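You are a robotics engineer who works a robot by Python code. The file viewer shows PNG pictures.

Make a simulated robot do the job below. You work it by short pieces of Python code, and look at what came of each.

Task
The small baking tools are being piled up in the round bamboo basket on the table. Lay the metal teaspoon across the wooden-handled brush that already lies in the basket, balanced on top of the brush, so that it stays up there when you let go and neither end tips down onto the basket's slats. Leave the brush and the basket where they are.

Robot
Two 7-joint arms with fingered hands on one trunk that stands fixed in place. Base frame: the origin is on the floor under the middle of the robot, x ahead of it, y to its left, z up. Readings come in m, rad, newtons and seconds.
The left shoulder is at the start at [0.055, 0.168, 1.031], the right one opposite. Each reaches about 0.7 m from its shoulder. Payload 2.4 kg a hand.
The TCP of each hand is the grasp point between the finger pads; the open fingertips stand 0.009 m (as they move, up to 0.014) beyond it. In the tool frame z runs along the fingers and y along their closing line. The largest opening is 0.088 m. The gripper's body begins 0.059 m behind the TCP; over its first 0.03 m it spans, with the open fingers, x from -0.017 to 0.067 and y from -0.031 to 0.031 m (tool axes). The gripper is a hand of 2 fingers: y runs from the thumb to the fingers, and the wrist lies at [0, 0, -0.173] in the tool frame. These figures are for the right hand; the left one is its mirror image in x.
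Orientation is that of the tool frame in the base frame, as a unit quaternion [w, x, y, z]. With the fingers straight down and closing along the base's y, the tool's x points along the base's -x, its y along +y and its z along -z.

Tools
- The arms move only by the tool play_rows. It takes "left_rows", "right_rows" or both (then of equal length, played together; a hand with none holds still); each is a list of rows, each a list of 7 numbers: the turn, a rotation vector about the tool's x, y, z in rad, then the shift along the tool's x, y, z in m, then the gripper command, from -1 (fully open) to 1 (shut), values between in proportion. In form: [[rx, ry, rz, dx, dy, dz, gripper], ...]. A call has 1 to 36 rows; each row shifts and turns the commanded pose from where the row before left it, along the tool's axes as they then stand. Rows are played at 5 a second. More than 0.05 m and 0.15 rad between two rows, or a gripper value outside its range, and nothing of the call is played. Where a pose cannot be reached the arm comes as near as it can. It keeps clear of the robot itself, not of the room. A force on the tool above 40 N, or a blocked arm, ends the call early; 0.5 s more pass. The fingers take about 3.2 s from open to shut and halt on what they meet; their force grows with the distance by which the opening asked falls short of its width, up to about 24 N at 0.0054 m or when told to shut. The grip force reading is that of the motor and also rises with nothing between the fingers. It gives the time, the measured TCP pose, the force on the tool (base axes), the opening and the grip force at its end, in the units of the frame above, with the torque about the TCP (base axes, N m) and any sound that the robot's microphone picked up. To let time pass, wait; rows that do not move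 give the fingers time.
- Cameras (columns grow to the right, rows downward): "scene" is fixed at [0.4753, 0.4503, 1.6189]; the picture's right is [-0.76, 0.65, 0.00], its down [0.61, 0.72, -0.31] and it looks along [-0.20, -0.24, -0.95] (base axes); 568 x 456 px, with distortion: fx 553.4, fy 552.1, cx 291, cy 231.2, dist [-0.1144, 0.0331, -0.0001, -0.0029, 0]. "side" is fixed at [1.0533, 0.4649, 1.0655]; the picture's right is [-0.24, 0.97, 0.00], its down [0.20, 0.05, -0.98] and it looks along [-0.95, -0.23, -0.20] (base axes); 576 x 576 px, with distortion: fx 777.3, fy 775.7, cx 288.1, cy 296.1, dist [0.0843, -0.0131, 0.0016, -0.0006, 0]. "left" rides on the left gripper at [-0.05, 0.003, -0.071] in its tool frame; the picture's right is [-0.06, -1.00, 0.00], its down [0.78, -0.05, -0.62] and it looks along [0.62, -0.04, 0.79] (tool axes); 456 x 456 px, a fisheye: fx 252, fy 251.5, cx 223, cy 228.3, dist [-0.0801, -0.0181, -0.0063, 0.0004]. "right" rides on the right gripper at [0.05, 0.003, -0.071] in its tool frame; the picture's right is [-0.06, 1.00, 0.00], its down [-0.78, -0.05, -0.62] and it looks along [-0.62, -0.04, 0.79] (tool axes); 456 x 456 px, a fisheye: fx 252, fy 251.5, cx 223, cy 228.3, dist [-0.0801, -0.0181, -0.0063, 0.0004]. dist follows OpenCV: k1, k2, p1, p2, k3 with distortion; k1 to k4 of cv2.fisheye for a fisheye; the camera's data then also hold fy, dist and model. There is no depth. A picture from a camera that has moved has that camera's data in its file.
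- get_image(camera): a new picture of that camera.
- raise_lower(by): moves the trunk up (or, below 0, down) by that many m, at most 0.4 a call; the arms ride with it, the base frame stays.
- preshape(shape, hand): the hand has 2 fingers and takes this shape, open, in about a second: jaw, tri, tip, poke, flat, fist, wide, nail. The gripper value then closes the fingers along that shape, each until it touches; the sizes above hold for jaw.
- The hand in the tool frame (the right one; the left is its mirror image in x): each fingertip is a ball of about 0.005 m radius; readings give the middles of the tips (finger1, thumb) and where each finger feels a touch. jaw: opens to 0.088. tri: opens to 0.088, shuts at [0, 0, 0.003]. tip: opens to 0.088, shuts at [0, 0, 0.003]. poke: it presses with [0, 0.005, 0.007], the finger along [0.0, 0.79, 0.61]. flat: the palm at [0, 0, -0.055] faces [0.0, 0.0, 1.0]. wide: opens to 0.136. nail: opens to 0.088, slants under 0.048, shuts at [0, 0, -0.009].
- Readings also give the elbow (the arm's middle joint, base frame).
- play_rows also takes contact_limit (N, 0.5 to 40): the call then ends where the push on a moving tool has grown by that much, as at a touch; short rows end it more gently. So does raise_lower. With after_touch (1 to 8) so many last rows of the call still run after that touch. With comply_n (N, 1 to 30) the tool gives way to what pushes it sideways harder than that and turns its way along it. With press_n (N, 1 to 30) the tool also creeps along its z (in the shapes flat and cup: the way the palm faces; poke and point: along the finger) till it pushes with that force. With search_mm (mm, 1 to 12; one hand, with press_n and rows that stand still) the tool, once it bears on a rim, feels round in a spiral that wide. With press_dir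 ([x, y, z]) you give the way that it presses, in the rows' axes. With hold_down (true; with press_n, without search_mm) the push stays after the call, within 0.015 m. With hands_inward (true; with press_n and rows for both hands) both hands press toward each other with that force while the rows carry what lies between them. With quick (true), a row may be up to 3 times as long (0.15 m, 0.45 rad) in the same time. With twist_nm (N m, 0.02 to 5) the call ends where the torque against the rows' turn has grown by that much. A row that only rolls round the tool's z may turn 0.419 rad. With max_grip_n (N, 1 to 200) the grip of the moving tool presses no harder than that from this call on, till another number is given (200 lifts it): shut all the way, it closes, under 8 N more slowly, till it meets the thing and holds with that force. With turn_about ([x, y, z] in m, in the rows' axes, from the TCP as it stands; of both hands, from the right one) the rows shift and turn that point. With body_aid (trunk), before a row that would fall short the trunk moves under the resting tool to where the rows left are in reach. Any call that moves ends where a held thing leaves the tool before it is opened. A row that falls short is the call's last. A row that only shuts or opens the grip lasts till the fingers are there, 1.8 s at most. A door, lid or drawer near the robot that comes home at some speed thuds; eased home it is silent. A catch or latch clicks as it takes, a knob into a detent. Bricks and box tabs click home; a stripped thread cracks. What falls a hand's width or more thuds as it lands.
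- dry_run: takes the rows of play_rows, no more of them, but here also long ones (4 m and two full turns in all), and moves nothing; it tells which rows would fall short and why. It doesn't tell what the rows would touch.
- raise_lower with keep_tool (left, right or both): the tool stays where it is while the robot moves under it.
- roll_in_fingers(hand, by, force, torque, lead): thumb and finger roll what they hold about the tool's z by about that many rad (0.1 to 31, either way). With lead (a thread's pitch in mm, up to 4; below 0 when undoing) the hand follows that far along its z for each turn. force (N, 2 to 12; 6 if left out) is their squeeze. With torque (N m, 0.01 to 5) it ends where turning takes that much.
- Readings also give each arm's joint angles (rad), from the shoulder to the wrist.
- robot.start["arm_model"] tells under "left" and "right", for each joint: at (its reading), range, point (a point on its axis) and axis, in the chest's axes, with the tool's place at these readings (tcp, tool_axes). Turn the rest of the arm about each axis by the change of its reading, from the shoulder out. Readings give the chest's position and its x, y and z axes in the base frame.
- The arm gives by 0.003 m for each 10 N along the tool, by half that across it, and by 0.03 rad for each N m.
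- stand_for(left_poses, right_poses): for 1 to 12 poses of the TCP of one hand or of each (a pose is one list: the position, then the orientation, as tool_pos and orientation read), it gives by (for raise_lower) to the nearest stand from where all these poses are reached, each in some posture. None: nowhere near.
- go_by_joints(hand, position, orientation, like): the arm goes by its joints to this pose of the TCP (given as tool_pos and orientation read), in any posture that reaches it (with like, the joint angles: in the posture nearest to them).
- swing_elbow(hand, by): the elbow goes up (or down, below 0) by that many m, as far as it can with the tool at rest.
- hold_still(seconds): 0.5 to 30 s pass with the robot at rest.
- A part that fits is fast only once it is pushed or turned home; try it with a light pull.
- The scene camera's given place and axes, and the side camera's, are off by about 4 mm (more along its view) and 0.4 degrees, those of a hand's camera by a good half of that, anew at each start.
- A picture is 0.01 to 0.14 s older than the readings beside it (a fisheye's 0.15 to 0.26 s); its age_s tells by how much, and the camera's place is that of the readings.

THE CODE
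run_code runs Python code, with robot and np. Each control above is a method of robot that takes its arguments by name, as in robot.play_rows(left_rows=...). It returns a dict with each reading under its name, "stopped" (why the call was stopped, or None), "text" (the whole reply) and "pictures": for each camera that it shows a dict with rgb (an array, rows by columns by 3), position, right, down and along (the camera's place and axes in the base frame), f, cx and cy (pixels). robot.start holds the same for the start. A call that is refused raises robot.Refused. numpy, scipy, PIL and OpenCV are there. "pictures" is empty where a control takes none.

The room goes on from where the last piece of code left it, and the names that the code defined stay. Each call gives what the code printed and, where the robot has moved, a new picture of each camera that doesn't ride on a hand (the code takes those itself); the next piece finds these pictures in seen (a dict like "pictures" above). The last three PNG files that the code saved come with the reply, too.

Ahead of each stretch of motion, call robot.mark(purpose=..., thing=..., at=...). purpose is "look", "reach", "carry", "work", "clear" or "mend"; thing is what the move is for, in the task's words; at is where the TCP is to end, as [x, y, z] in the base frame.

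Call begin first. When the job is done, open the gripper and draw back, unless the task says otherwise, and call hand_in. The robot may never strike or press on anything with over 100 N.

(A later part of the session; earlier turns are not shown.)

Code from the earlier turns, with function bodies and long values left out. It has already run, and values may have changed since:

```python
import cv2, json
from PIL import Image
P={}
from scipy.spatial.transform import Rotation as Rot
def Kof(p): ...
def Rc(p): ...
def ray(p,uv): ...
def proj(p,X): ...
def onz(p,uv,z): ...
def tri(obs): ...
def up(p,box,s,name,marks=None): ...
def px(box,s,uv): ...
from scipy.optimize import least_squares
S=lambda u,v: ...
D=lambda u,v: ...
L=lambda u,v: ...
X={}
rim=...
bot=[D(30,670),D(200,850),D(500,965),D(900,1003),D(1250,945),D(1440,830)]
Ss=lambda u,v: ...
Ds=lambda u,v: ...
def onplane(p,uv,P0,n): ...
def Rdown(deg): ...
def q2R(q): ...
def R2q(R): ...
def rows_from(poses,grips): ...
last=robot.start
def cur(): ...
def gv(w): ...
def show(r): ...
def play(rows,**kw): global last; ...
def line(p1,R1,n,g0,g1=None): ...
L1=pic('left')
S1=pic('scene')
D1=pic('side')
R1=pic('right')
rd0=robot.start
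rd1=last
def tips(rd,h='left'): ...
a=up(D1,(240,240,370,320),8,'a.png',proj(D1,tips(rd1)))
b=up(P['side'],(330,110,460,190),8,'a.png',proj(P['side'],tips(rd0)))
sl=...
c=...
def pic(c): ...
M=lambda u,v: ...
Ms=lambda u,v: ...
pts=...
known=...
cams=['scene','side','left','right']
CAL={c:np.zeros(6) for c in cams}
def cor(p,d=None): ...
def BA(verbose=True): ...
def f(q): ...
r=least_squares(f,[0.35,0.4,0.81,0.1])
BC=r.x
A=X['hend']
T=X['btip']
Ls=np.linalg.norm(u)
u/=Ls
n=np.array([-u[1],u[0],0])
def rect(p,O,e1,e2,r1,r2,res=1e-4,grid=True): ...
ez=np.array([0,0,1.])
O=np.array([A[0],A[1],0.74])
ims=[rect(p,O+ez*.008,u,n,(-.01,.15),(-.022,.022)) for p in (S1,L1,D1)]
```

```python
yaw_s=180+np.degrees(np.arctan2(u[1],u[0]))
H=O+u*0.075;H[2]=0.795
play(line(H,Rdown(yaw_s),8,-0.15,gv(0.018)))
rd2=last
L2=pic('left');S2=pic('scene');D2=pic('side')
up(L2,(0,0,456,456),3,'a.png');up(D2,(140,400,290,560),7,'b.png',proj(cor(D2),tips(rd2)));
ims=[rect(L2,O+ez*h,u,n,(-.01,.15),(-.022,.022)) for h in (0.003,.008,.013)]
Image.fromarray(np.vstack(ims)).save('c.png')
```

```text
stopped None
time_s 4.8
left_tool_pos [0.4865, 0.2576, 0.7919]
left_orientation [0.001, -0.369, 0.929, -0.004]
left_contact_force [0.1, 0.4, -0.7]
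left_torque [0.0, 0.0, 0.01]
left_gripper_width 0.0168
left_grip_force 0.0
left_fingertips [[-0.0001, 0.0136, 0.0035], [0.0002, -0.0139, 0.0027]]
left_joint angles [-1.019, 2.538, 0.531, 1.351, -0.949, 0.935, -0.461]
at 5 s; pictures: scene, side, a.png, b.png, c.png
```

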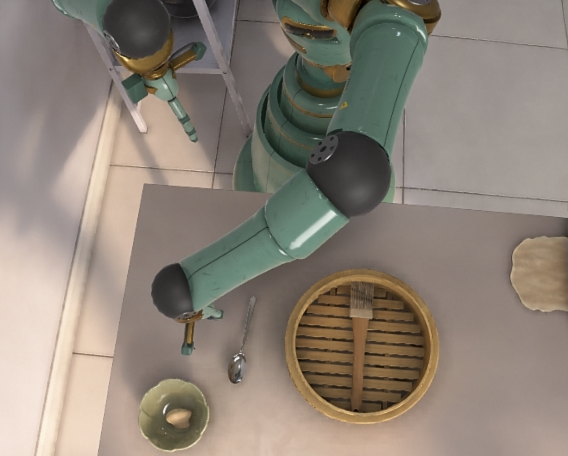

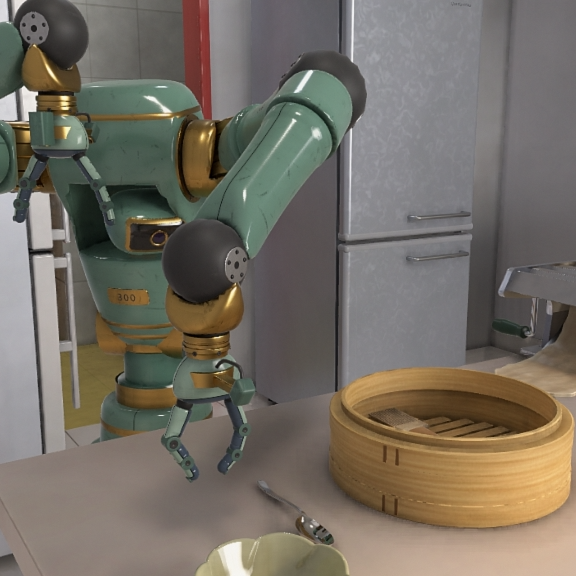

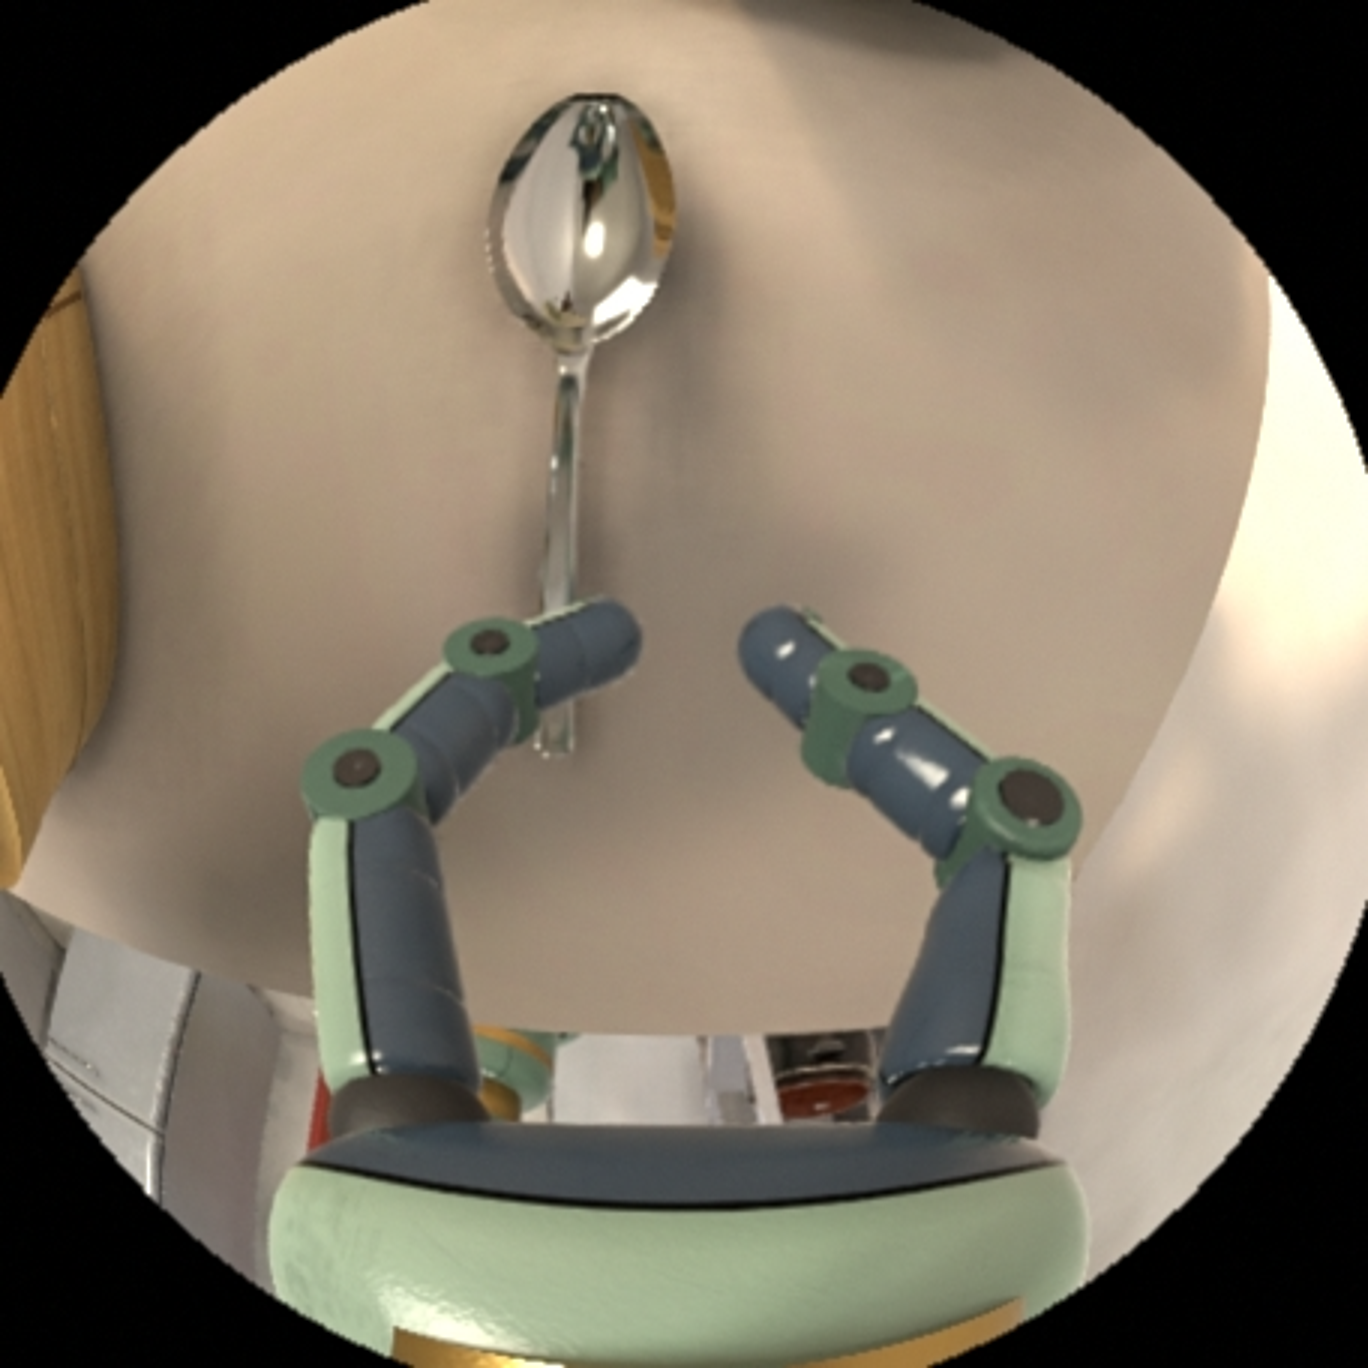

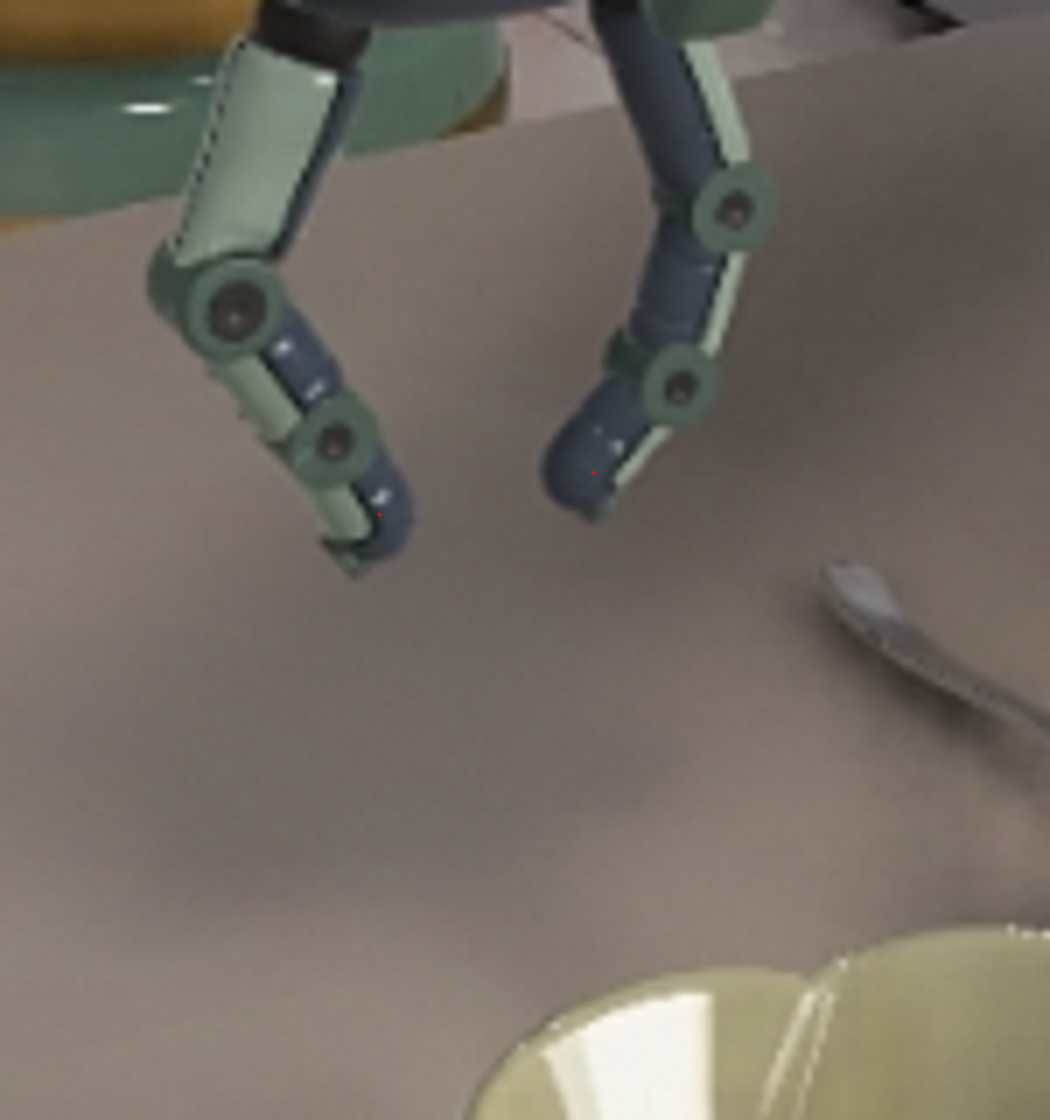

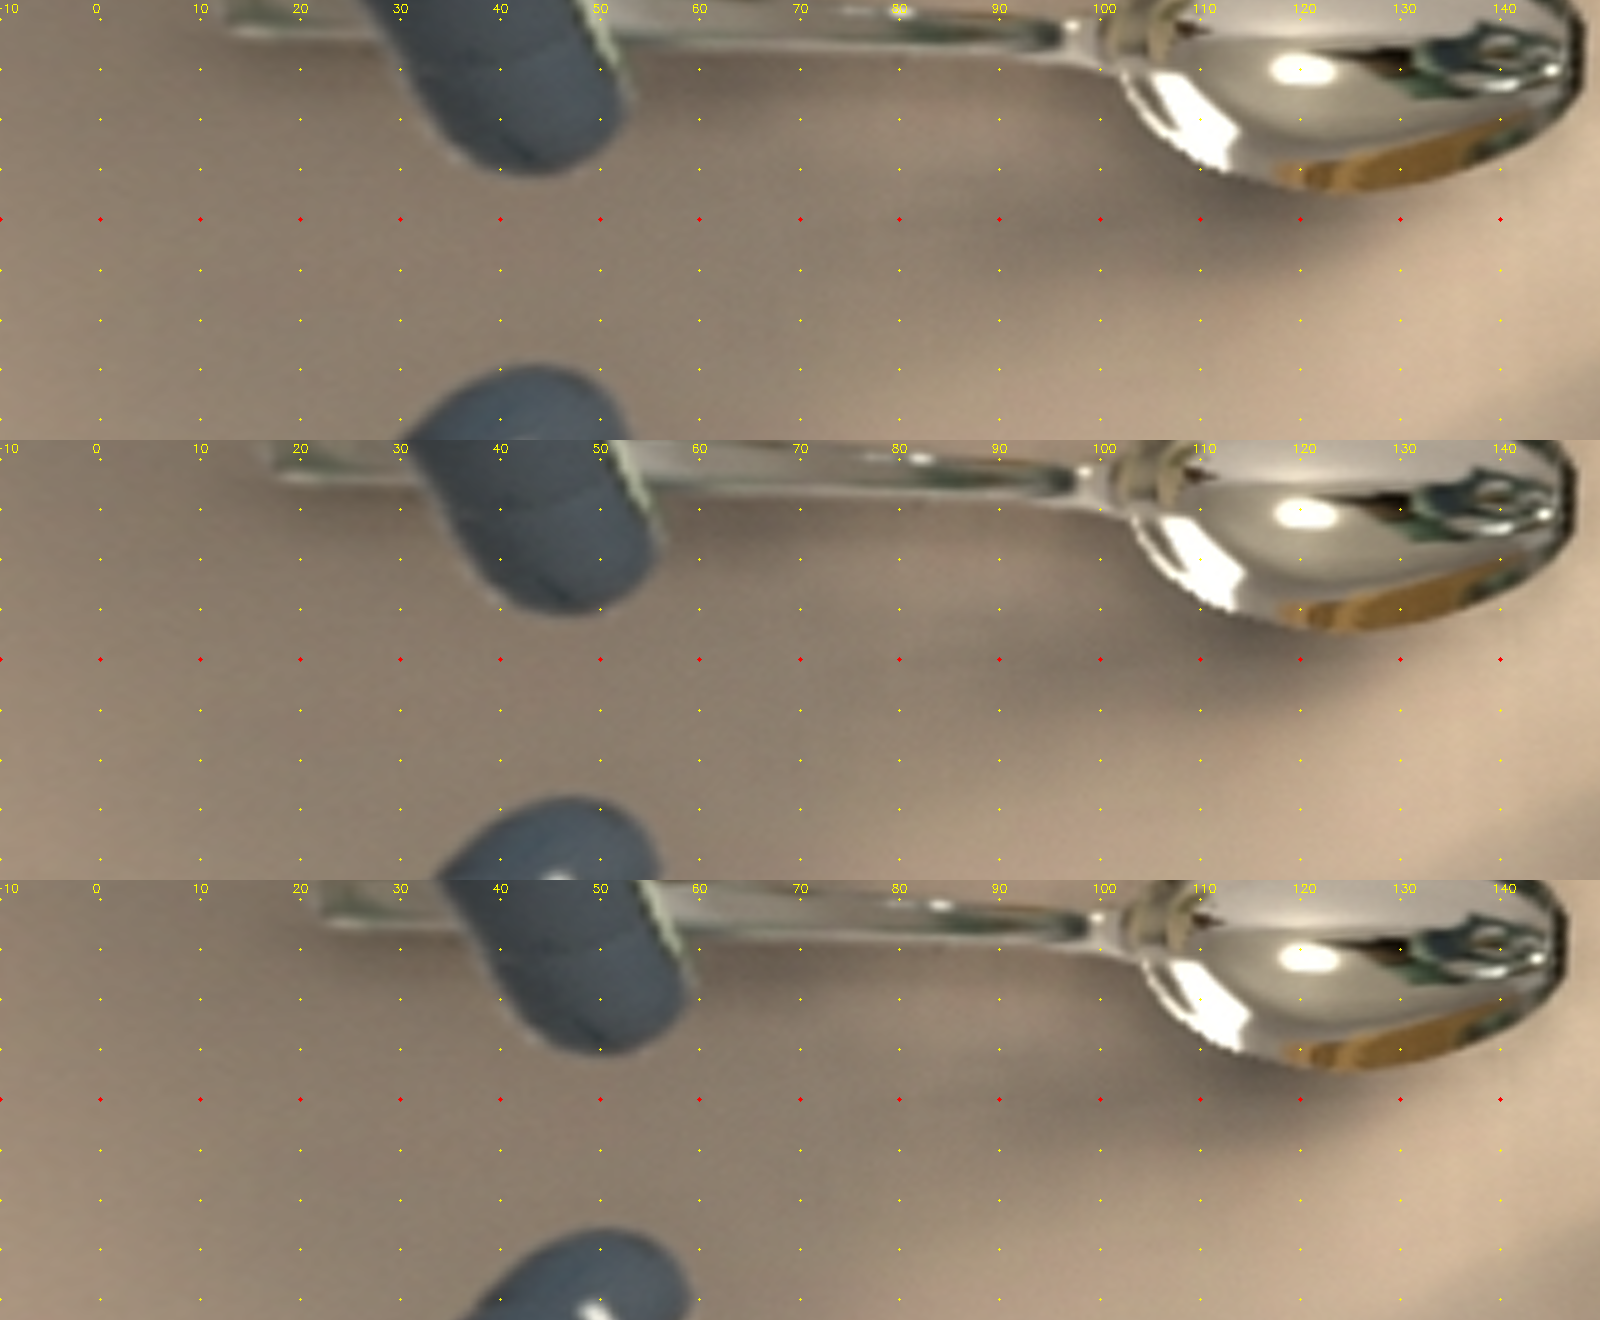

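```python
L3=pic('left');S3=pic('scene');D3=pic('side');R3=pic('right')
L4=pic('left');S4=pic('scene');D4=pic('side')
for a,b,box in ((S2,S3,(215,285,270,395)),(S3,S4,(215,285,270,395)),(D2,D3,(250,470,345,555)),(D3,D4,(250,470,345,555)),(L3,L4,(0,0,456,456))):
    d=np.abs(a['rgb'].astype(int)-b['rgb'])[box[1]:box[3],box[0]:box[2]];print(d.mean(),d.max())
up(L4,(40,20,220,280),5,'a.png');up(D4,(245,470,350,555),11,'b.png');up(S4,(212,288,272,393),10,'c.png');
```

```text
0.7890358126721763 4
0.7874931129476584 4
0.7987616099071208 4
0.8020227038183695 5
2.7503703062480764 10
at 5 s; pictures: a.png, b.png, c.png
```

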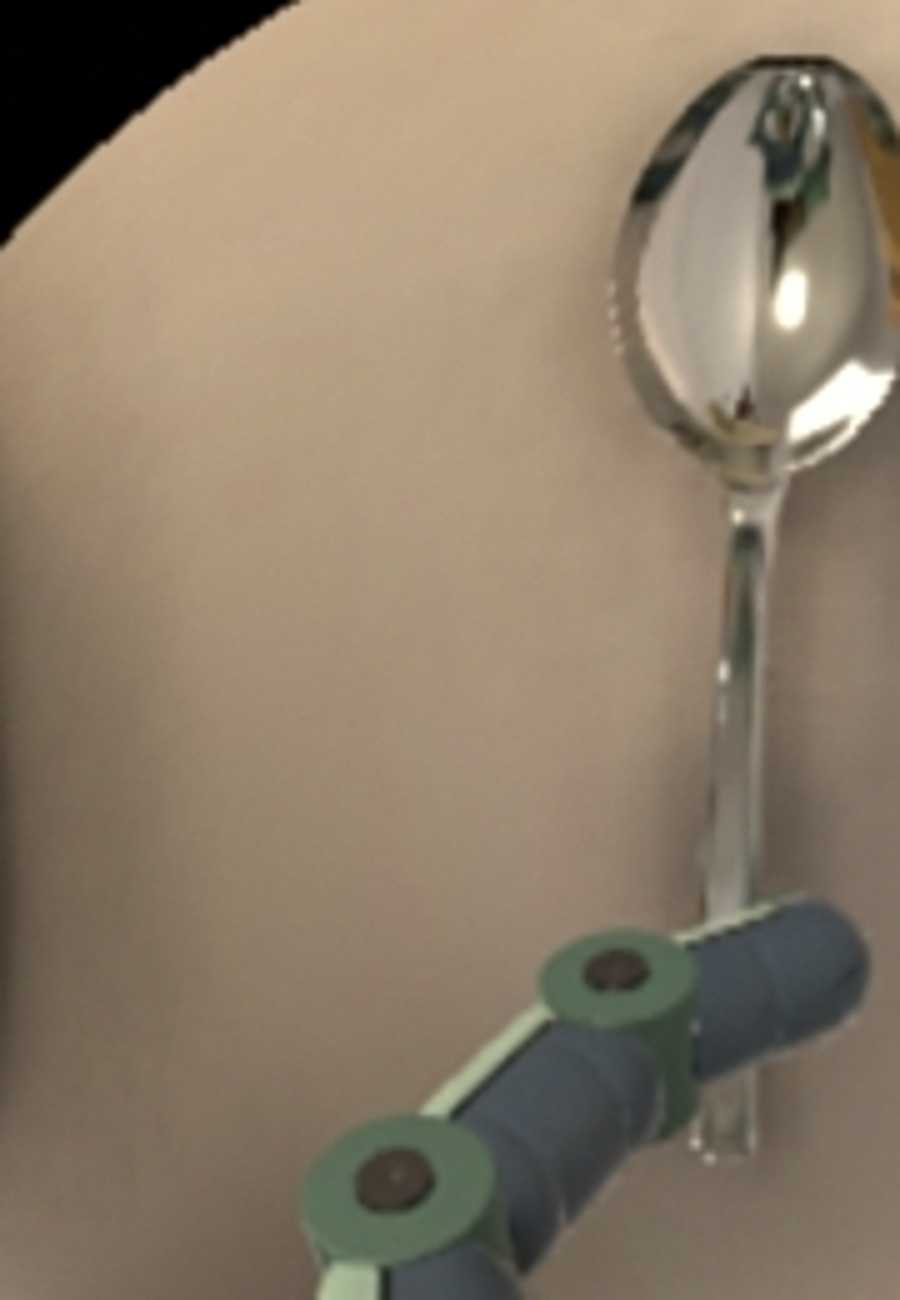

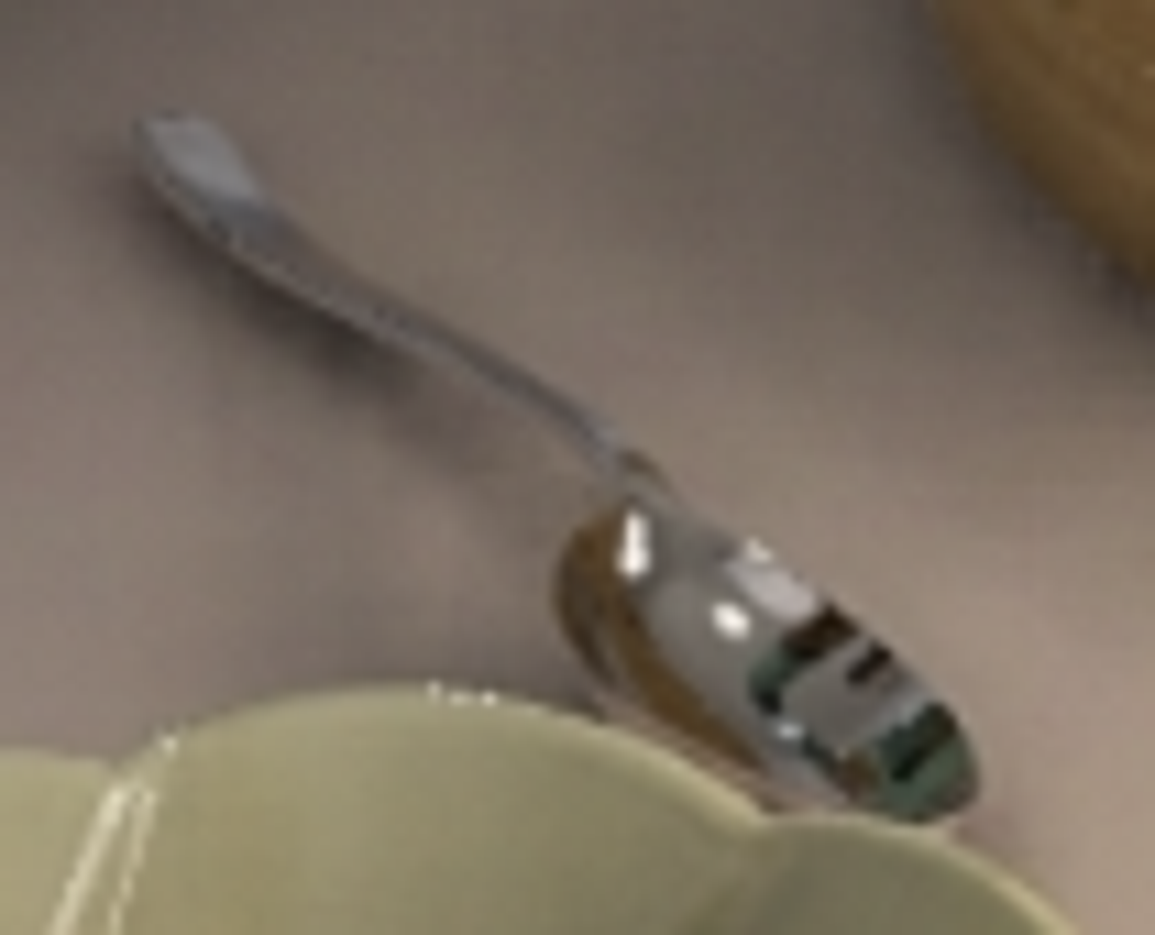

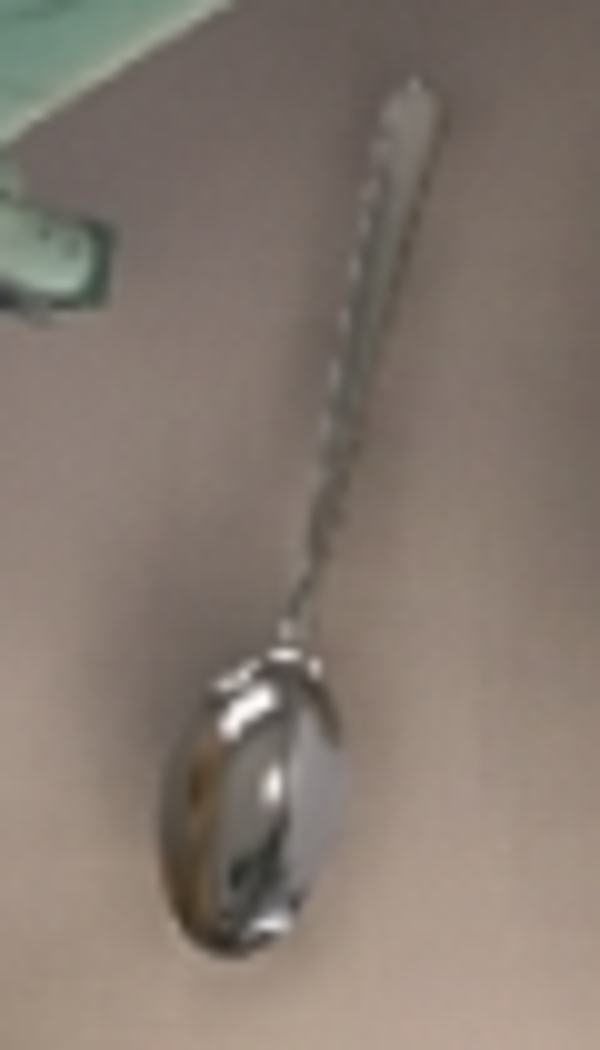

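```python
last=robot.hold_still(seconds=1.0);show(last);rd3=last
L3=pic('left');S3=pic('scene');D3=pic('side');R3=pic('right')
up(L3,(0,0,456,456),3,'a.png');up(D3,(245,460,370,560),10,'b.png');up(S3,(212,288,292,413),10,'c.png');
```

```text
stopped None
time_s 5.8
left_tool_pos [0.4864, 0.2578, 0.792]
left_orientation [0.0, -0.368, 0.93, -0.002]
left_contact_force [-0.5, 0.3, 0.7]
left_torque [0.02, 0.0, -0.01]
left_gripper_width 0.0177
left_grip_force 0.0
left_fingertips [[0.0005, 0.0148, 0.0027], [0.0002, -0.0139, 0.0027]]
left_joint angles [-1.018, 2.538, 0.529, 1.351, -0.951, 0.935, -0.461]
at 6 s; pictures: scene, side, a.png, b.png, c.png
```

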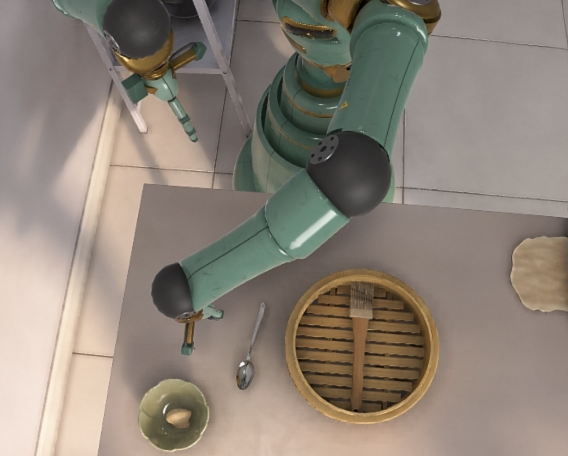

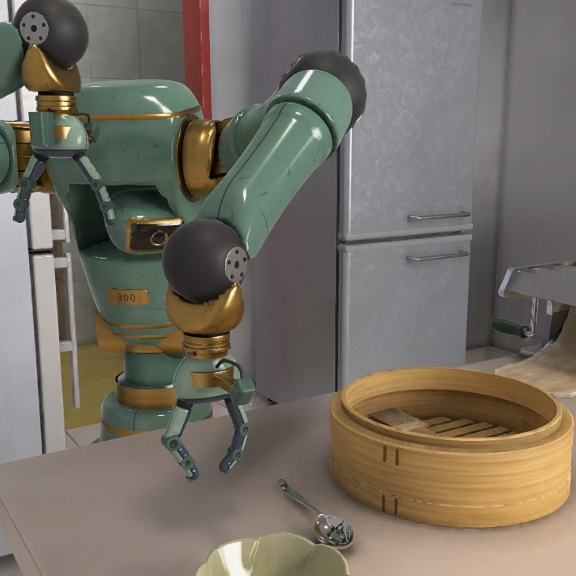

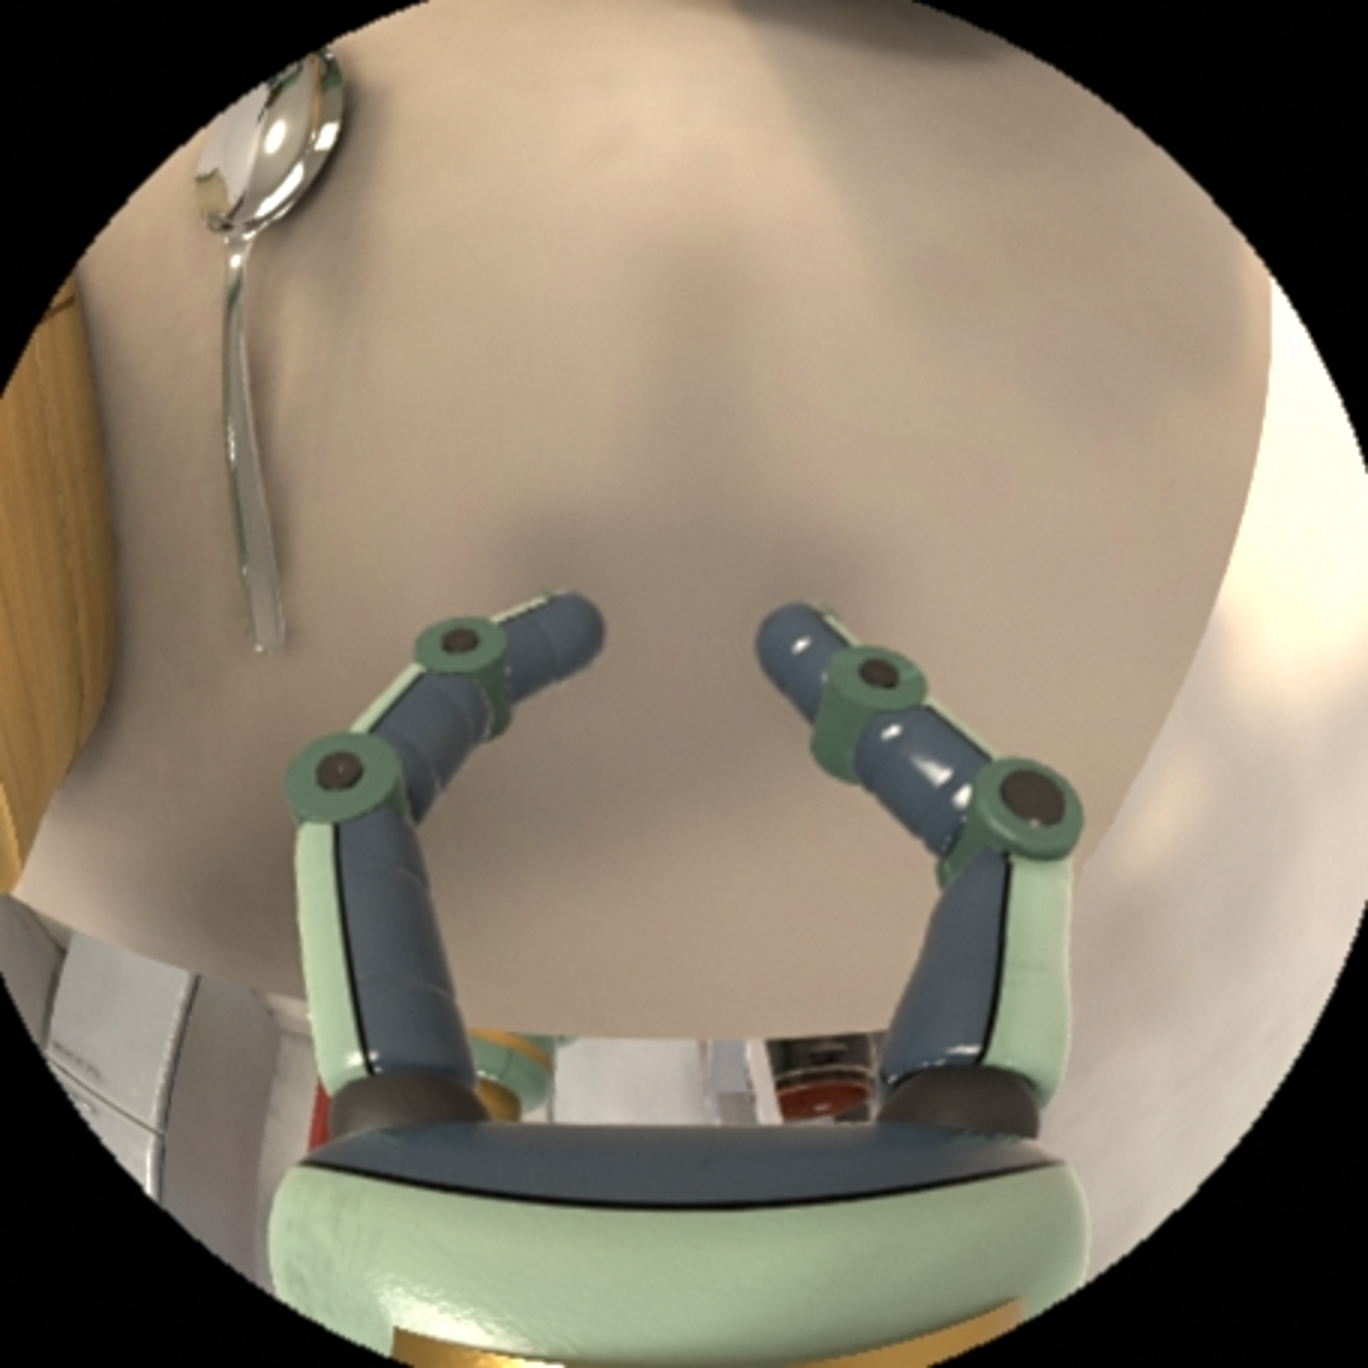

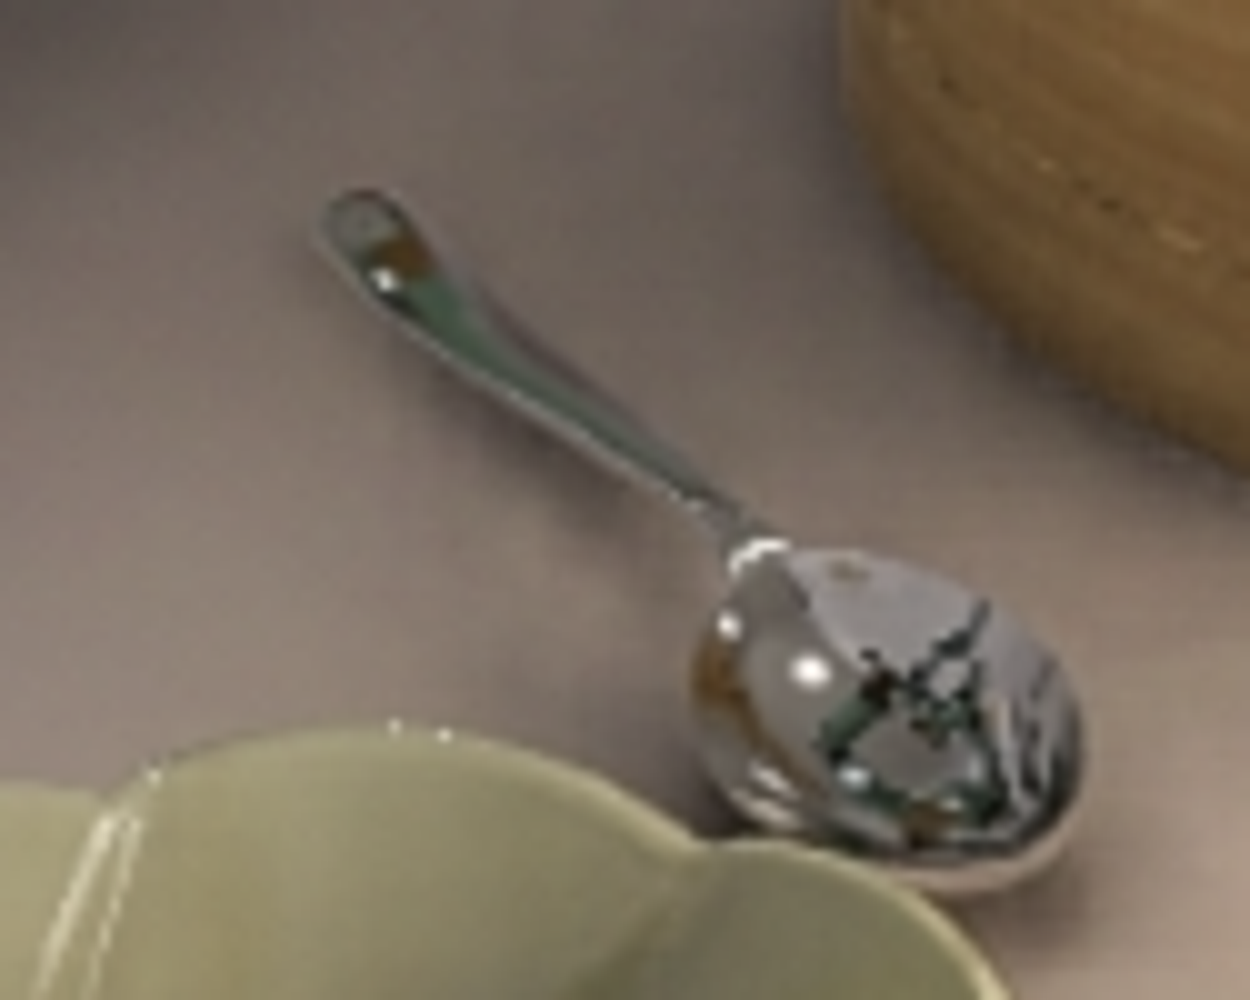

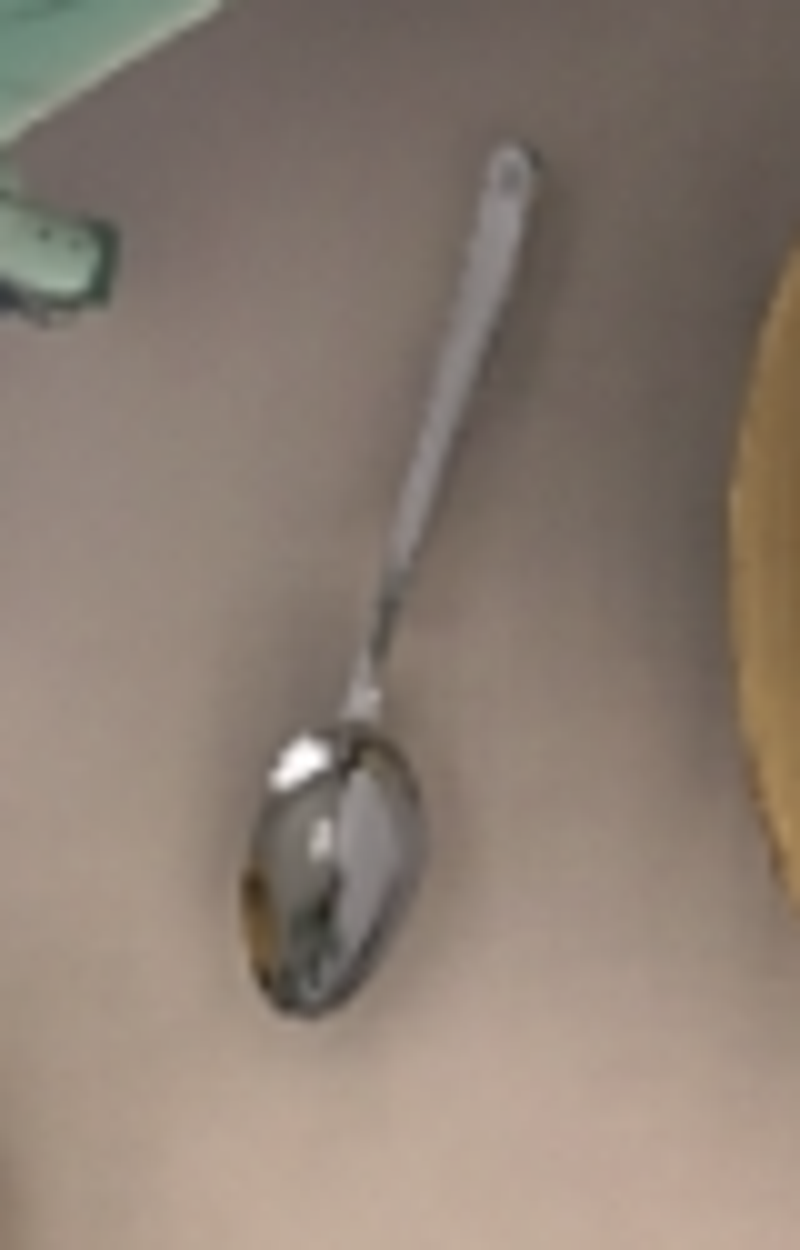

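```python
def dif(a,b,box):
    d=np.abs(a['rgb'].astype(int)-b['rgb'])[box[1]:box[3],box[0]:box[2]];return round(d.mean(),2),d.max()
L4=pic('left');S4=pic('scene');D4=pic('side');R4=pic('right')
print(dif(D3,D4,(270,470,360,555)),dif(S3,S4,(230,295,275,395)),dif(L3,L4,(50,10,130,230)))
up(L4,(40,0,160,230),6,'a.png');up(D4,(245,460,370,560),10,'b.png');up(R4,(300,130,456,260),8,'c.png');
```

```text
(np.float64(0.79), np.int64(4)) (np.float64(0.81), np.int64(4)) (np.float64(1.14), np.int64(6))
at 6 s; pictures: a.png, b.png, c.png
```

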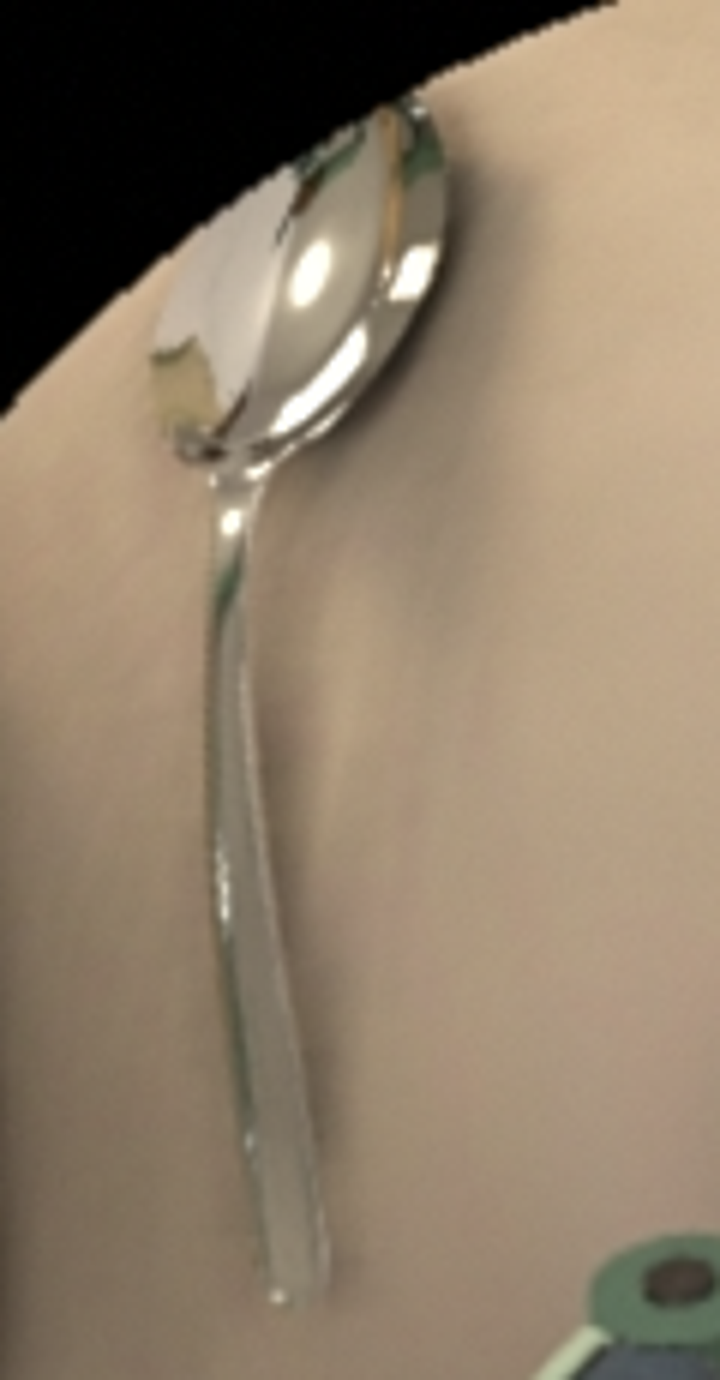

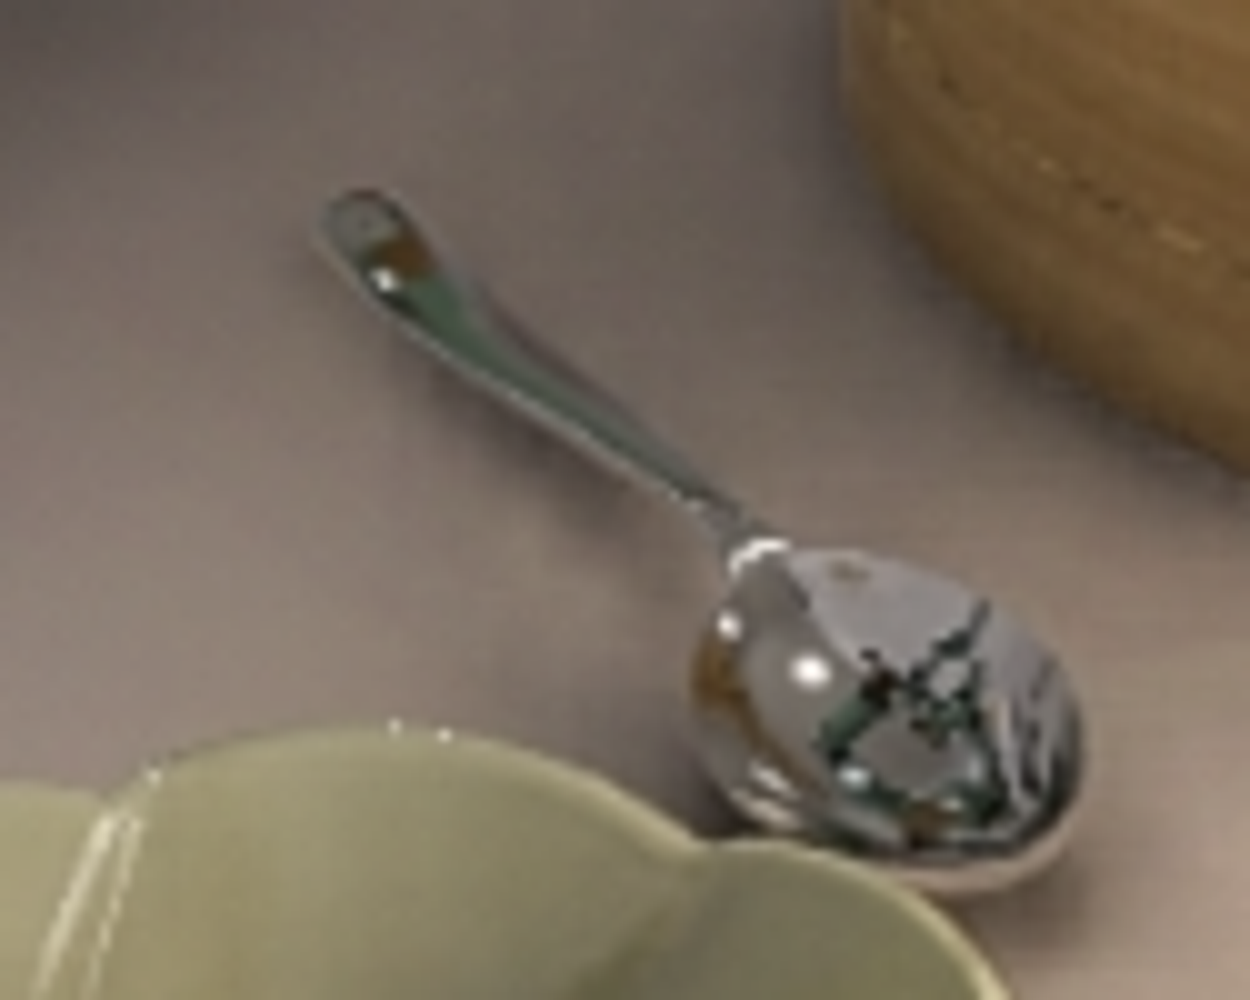

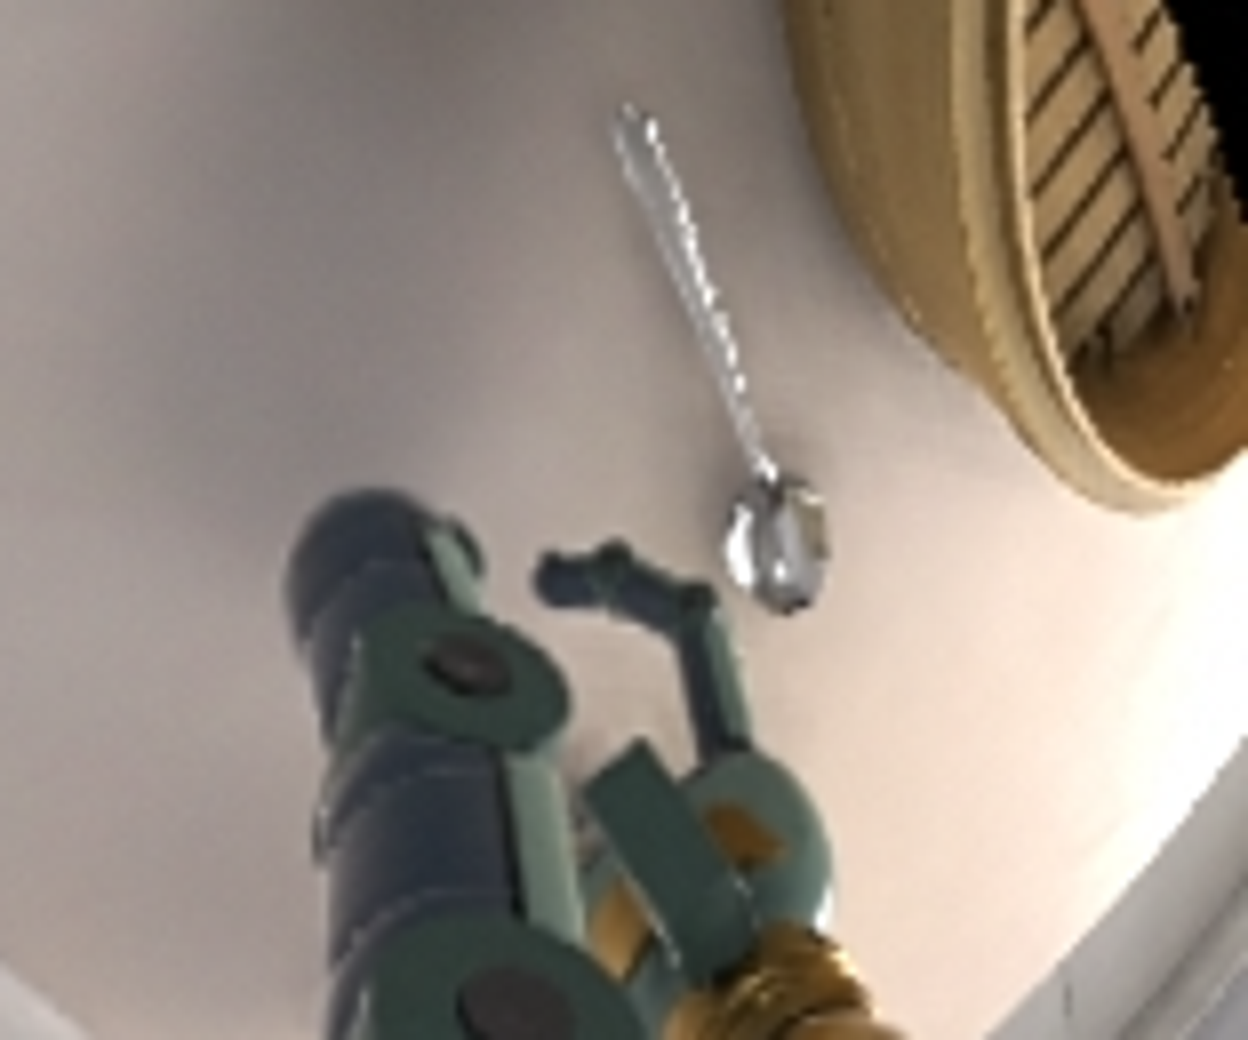

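```python
def tc(obs): return tri([(cor(p),uv) for p,uv in obs])
s3=lambda a,b:(S3,px((212,288),10,(a,b)));d3=lambda a,b:(D3,px((245,460),10,(a,b)));l3=lambda a,b:(L4,px((40,0),6,(a,b)));r3=lambda a,b:(R4,px((300,130),8,(a,b)))
A2,e=tc([s3(518,140),d3(347,192),l3(298,1305),r3(626,105)]);print(A2,e)
N2,e=tc([s3(358,725),d3(762,552),l3(236,468),r3(772,482)]);print(N2,e)
T2,e=tc([s3(298,1018),d3(1045,835),r3(792,612)]);print(T2,e)
u2=T2-A2;u2[2]=0;print(np.linalg.norm(u2));u2/=np.linalg.norm(u2);n2=np.array([-u2[1],u2[0],0]);print(np.degrees(np.arctan2(u2[1],u2[0])))
O2=np.array([A2[0],A2[1],0.74])
bc=np.array([BC[0],BC[1],0.74]);print('basket centre in spoon frame',(bc-O2)@u2,(bc-O2)@n2)
# knuckle extent in the tool frame
p,R=cur()
for uv in [(286,785),(1083,820),(297,850),(268,1230),(1088,1230)]:
    q=onplane(cor(L3),px((0,0),3,uv),p+R.apply([-.007,0,0]),R.apply([1,0,0]));print(R.inv().apply(q-p))
ims=[rect(p_,O2,u2,ez,(-.01,.15),(-.012,.028)) for p_ in (D3,L4,R4)]
Image.fromarray(np.vstack(ims)).save('a.png')
```

```text
[0.3975 0.2947 0.7431] [array([1. , 0.3]), array([-0.2,  0.9]), array([1.4, 2.1]), array([0.2, 0.7])]
[0.4747 0.3502 0.7534] [array([0.9, 0.1]), array([0.5, 0.2]), array([0.7, 1.5]), array([-0.2,  0.9])]
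[0.5098 0.377  0.7494] [array([ 0.4, -0.2]), array([-2.5,  2. ]), array([0.9, 0.3])]
0.13918791757607438
36.21615576861234
basket centre in spoon frame 0.0388955101149941 0.15887886349322042
[-0.007   0.0369 -0.0308]
[-0.007  -0.036  -0.0321]
[-0.007   0.0332 -0.0378]
[-0.007   0.0285 -0.0712]
[-0.007  -0.0252 -0.0723]
at 6 s; pictures: a.png
```

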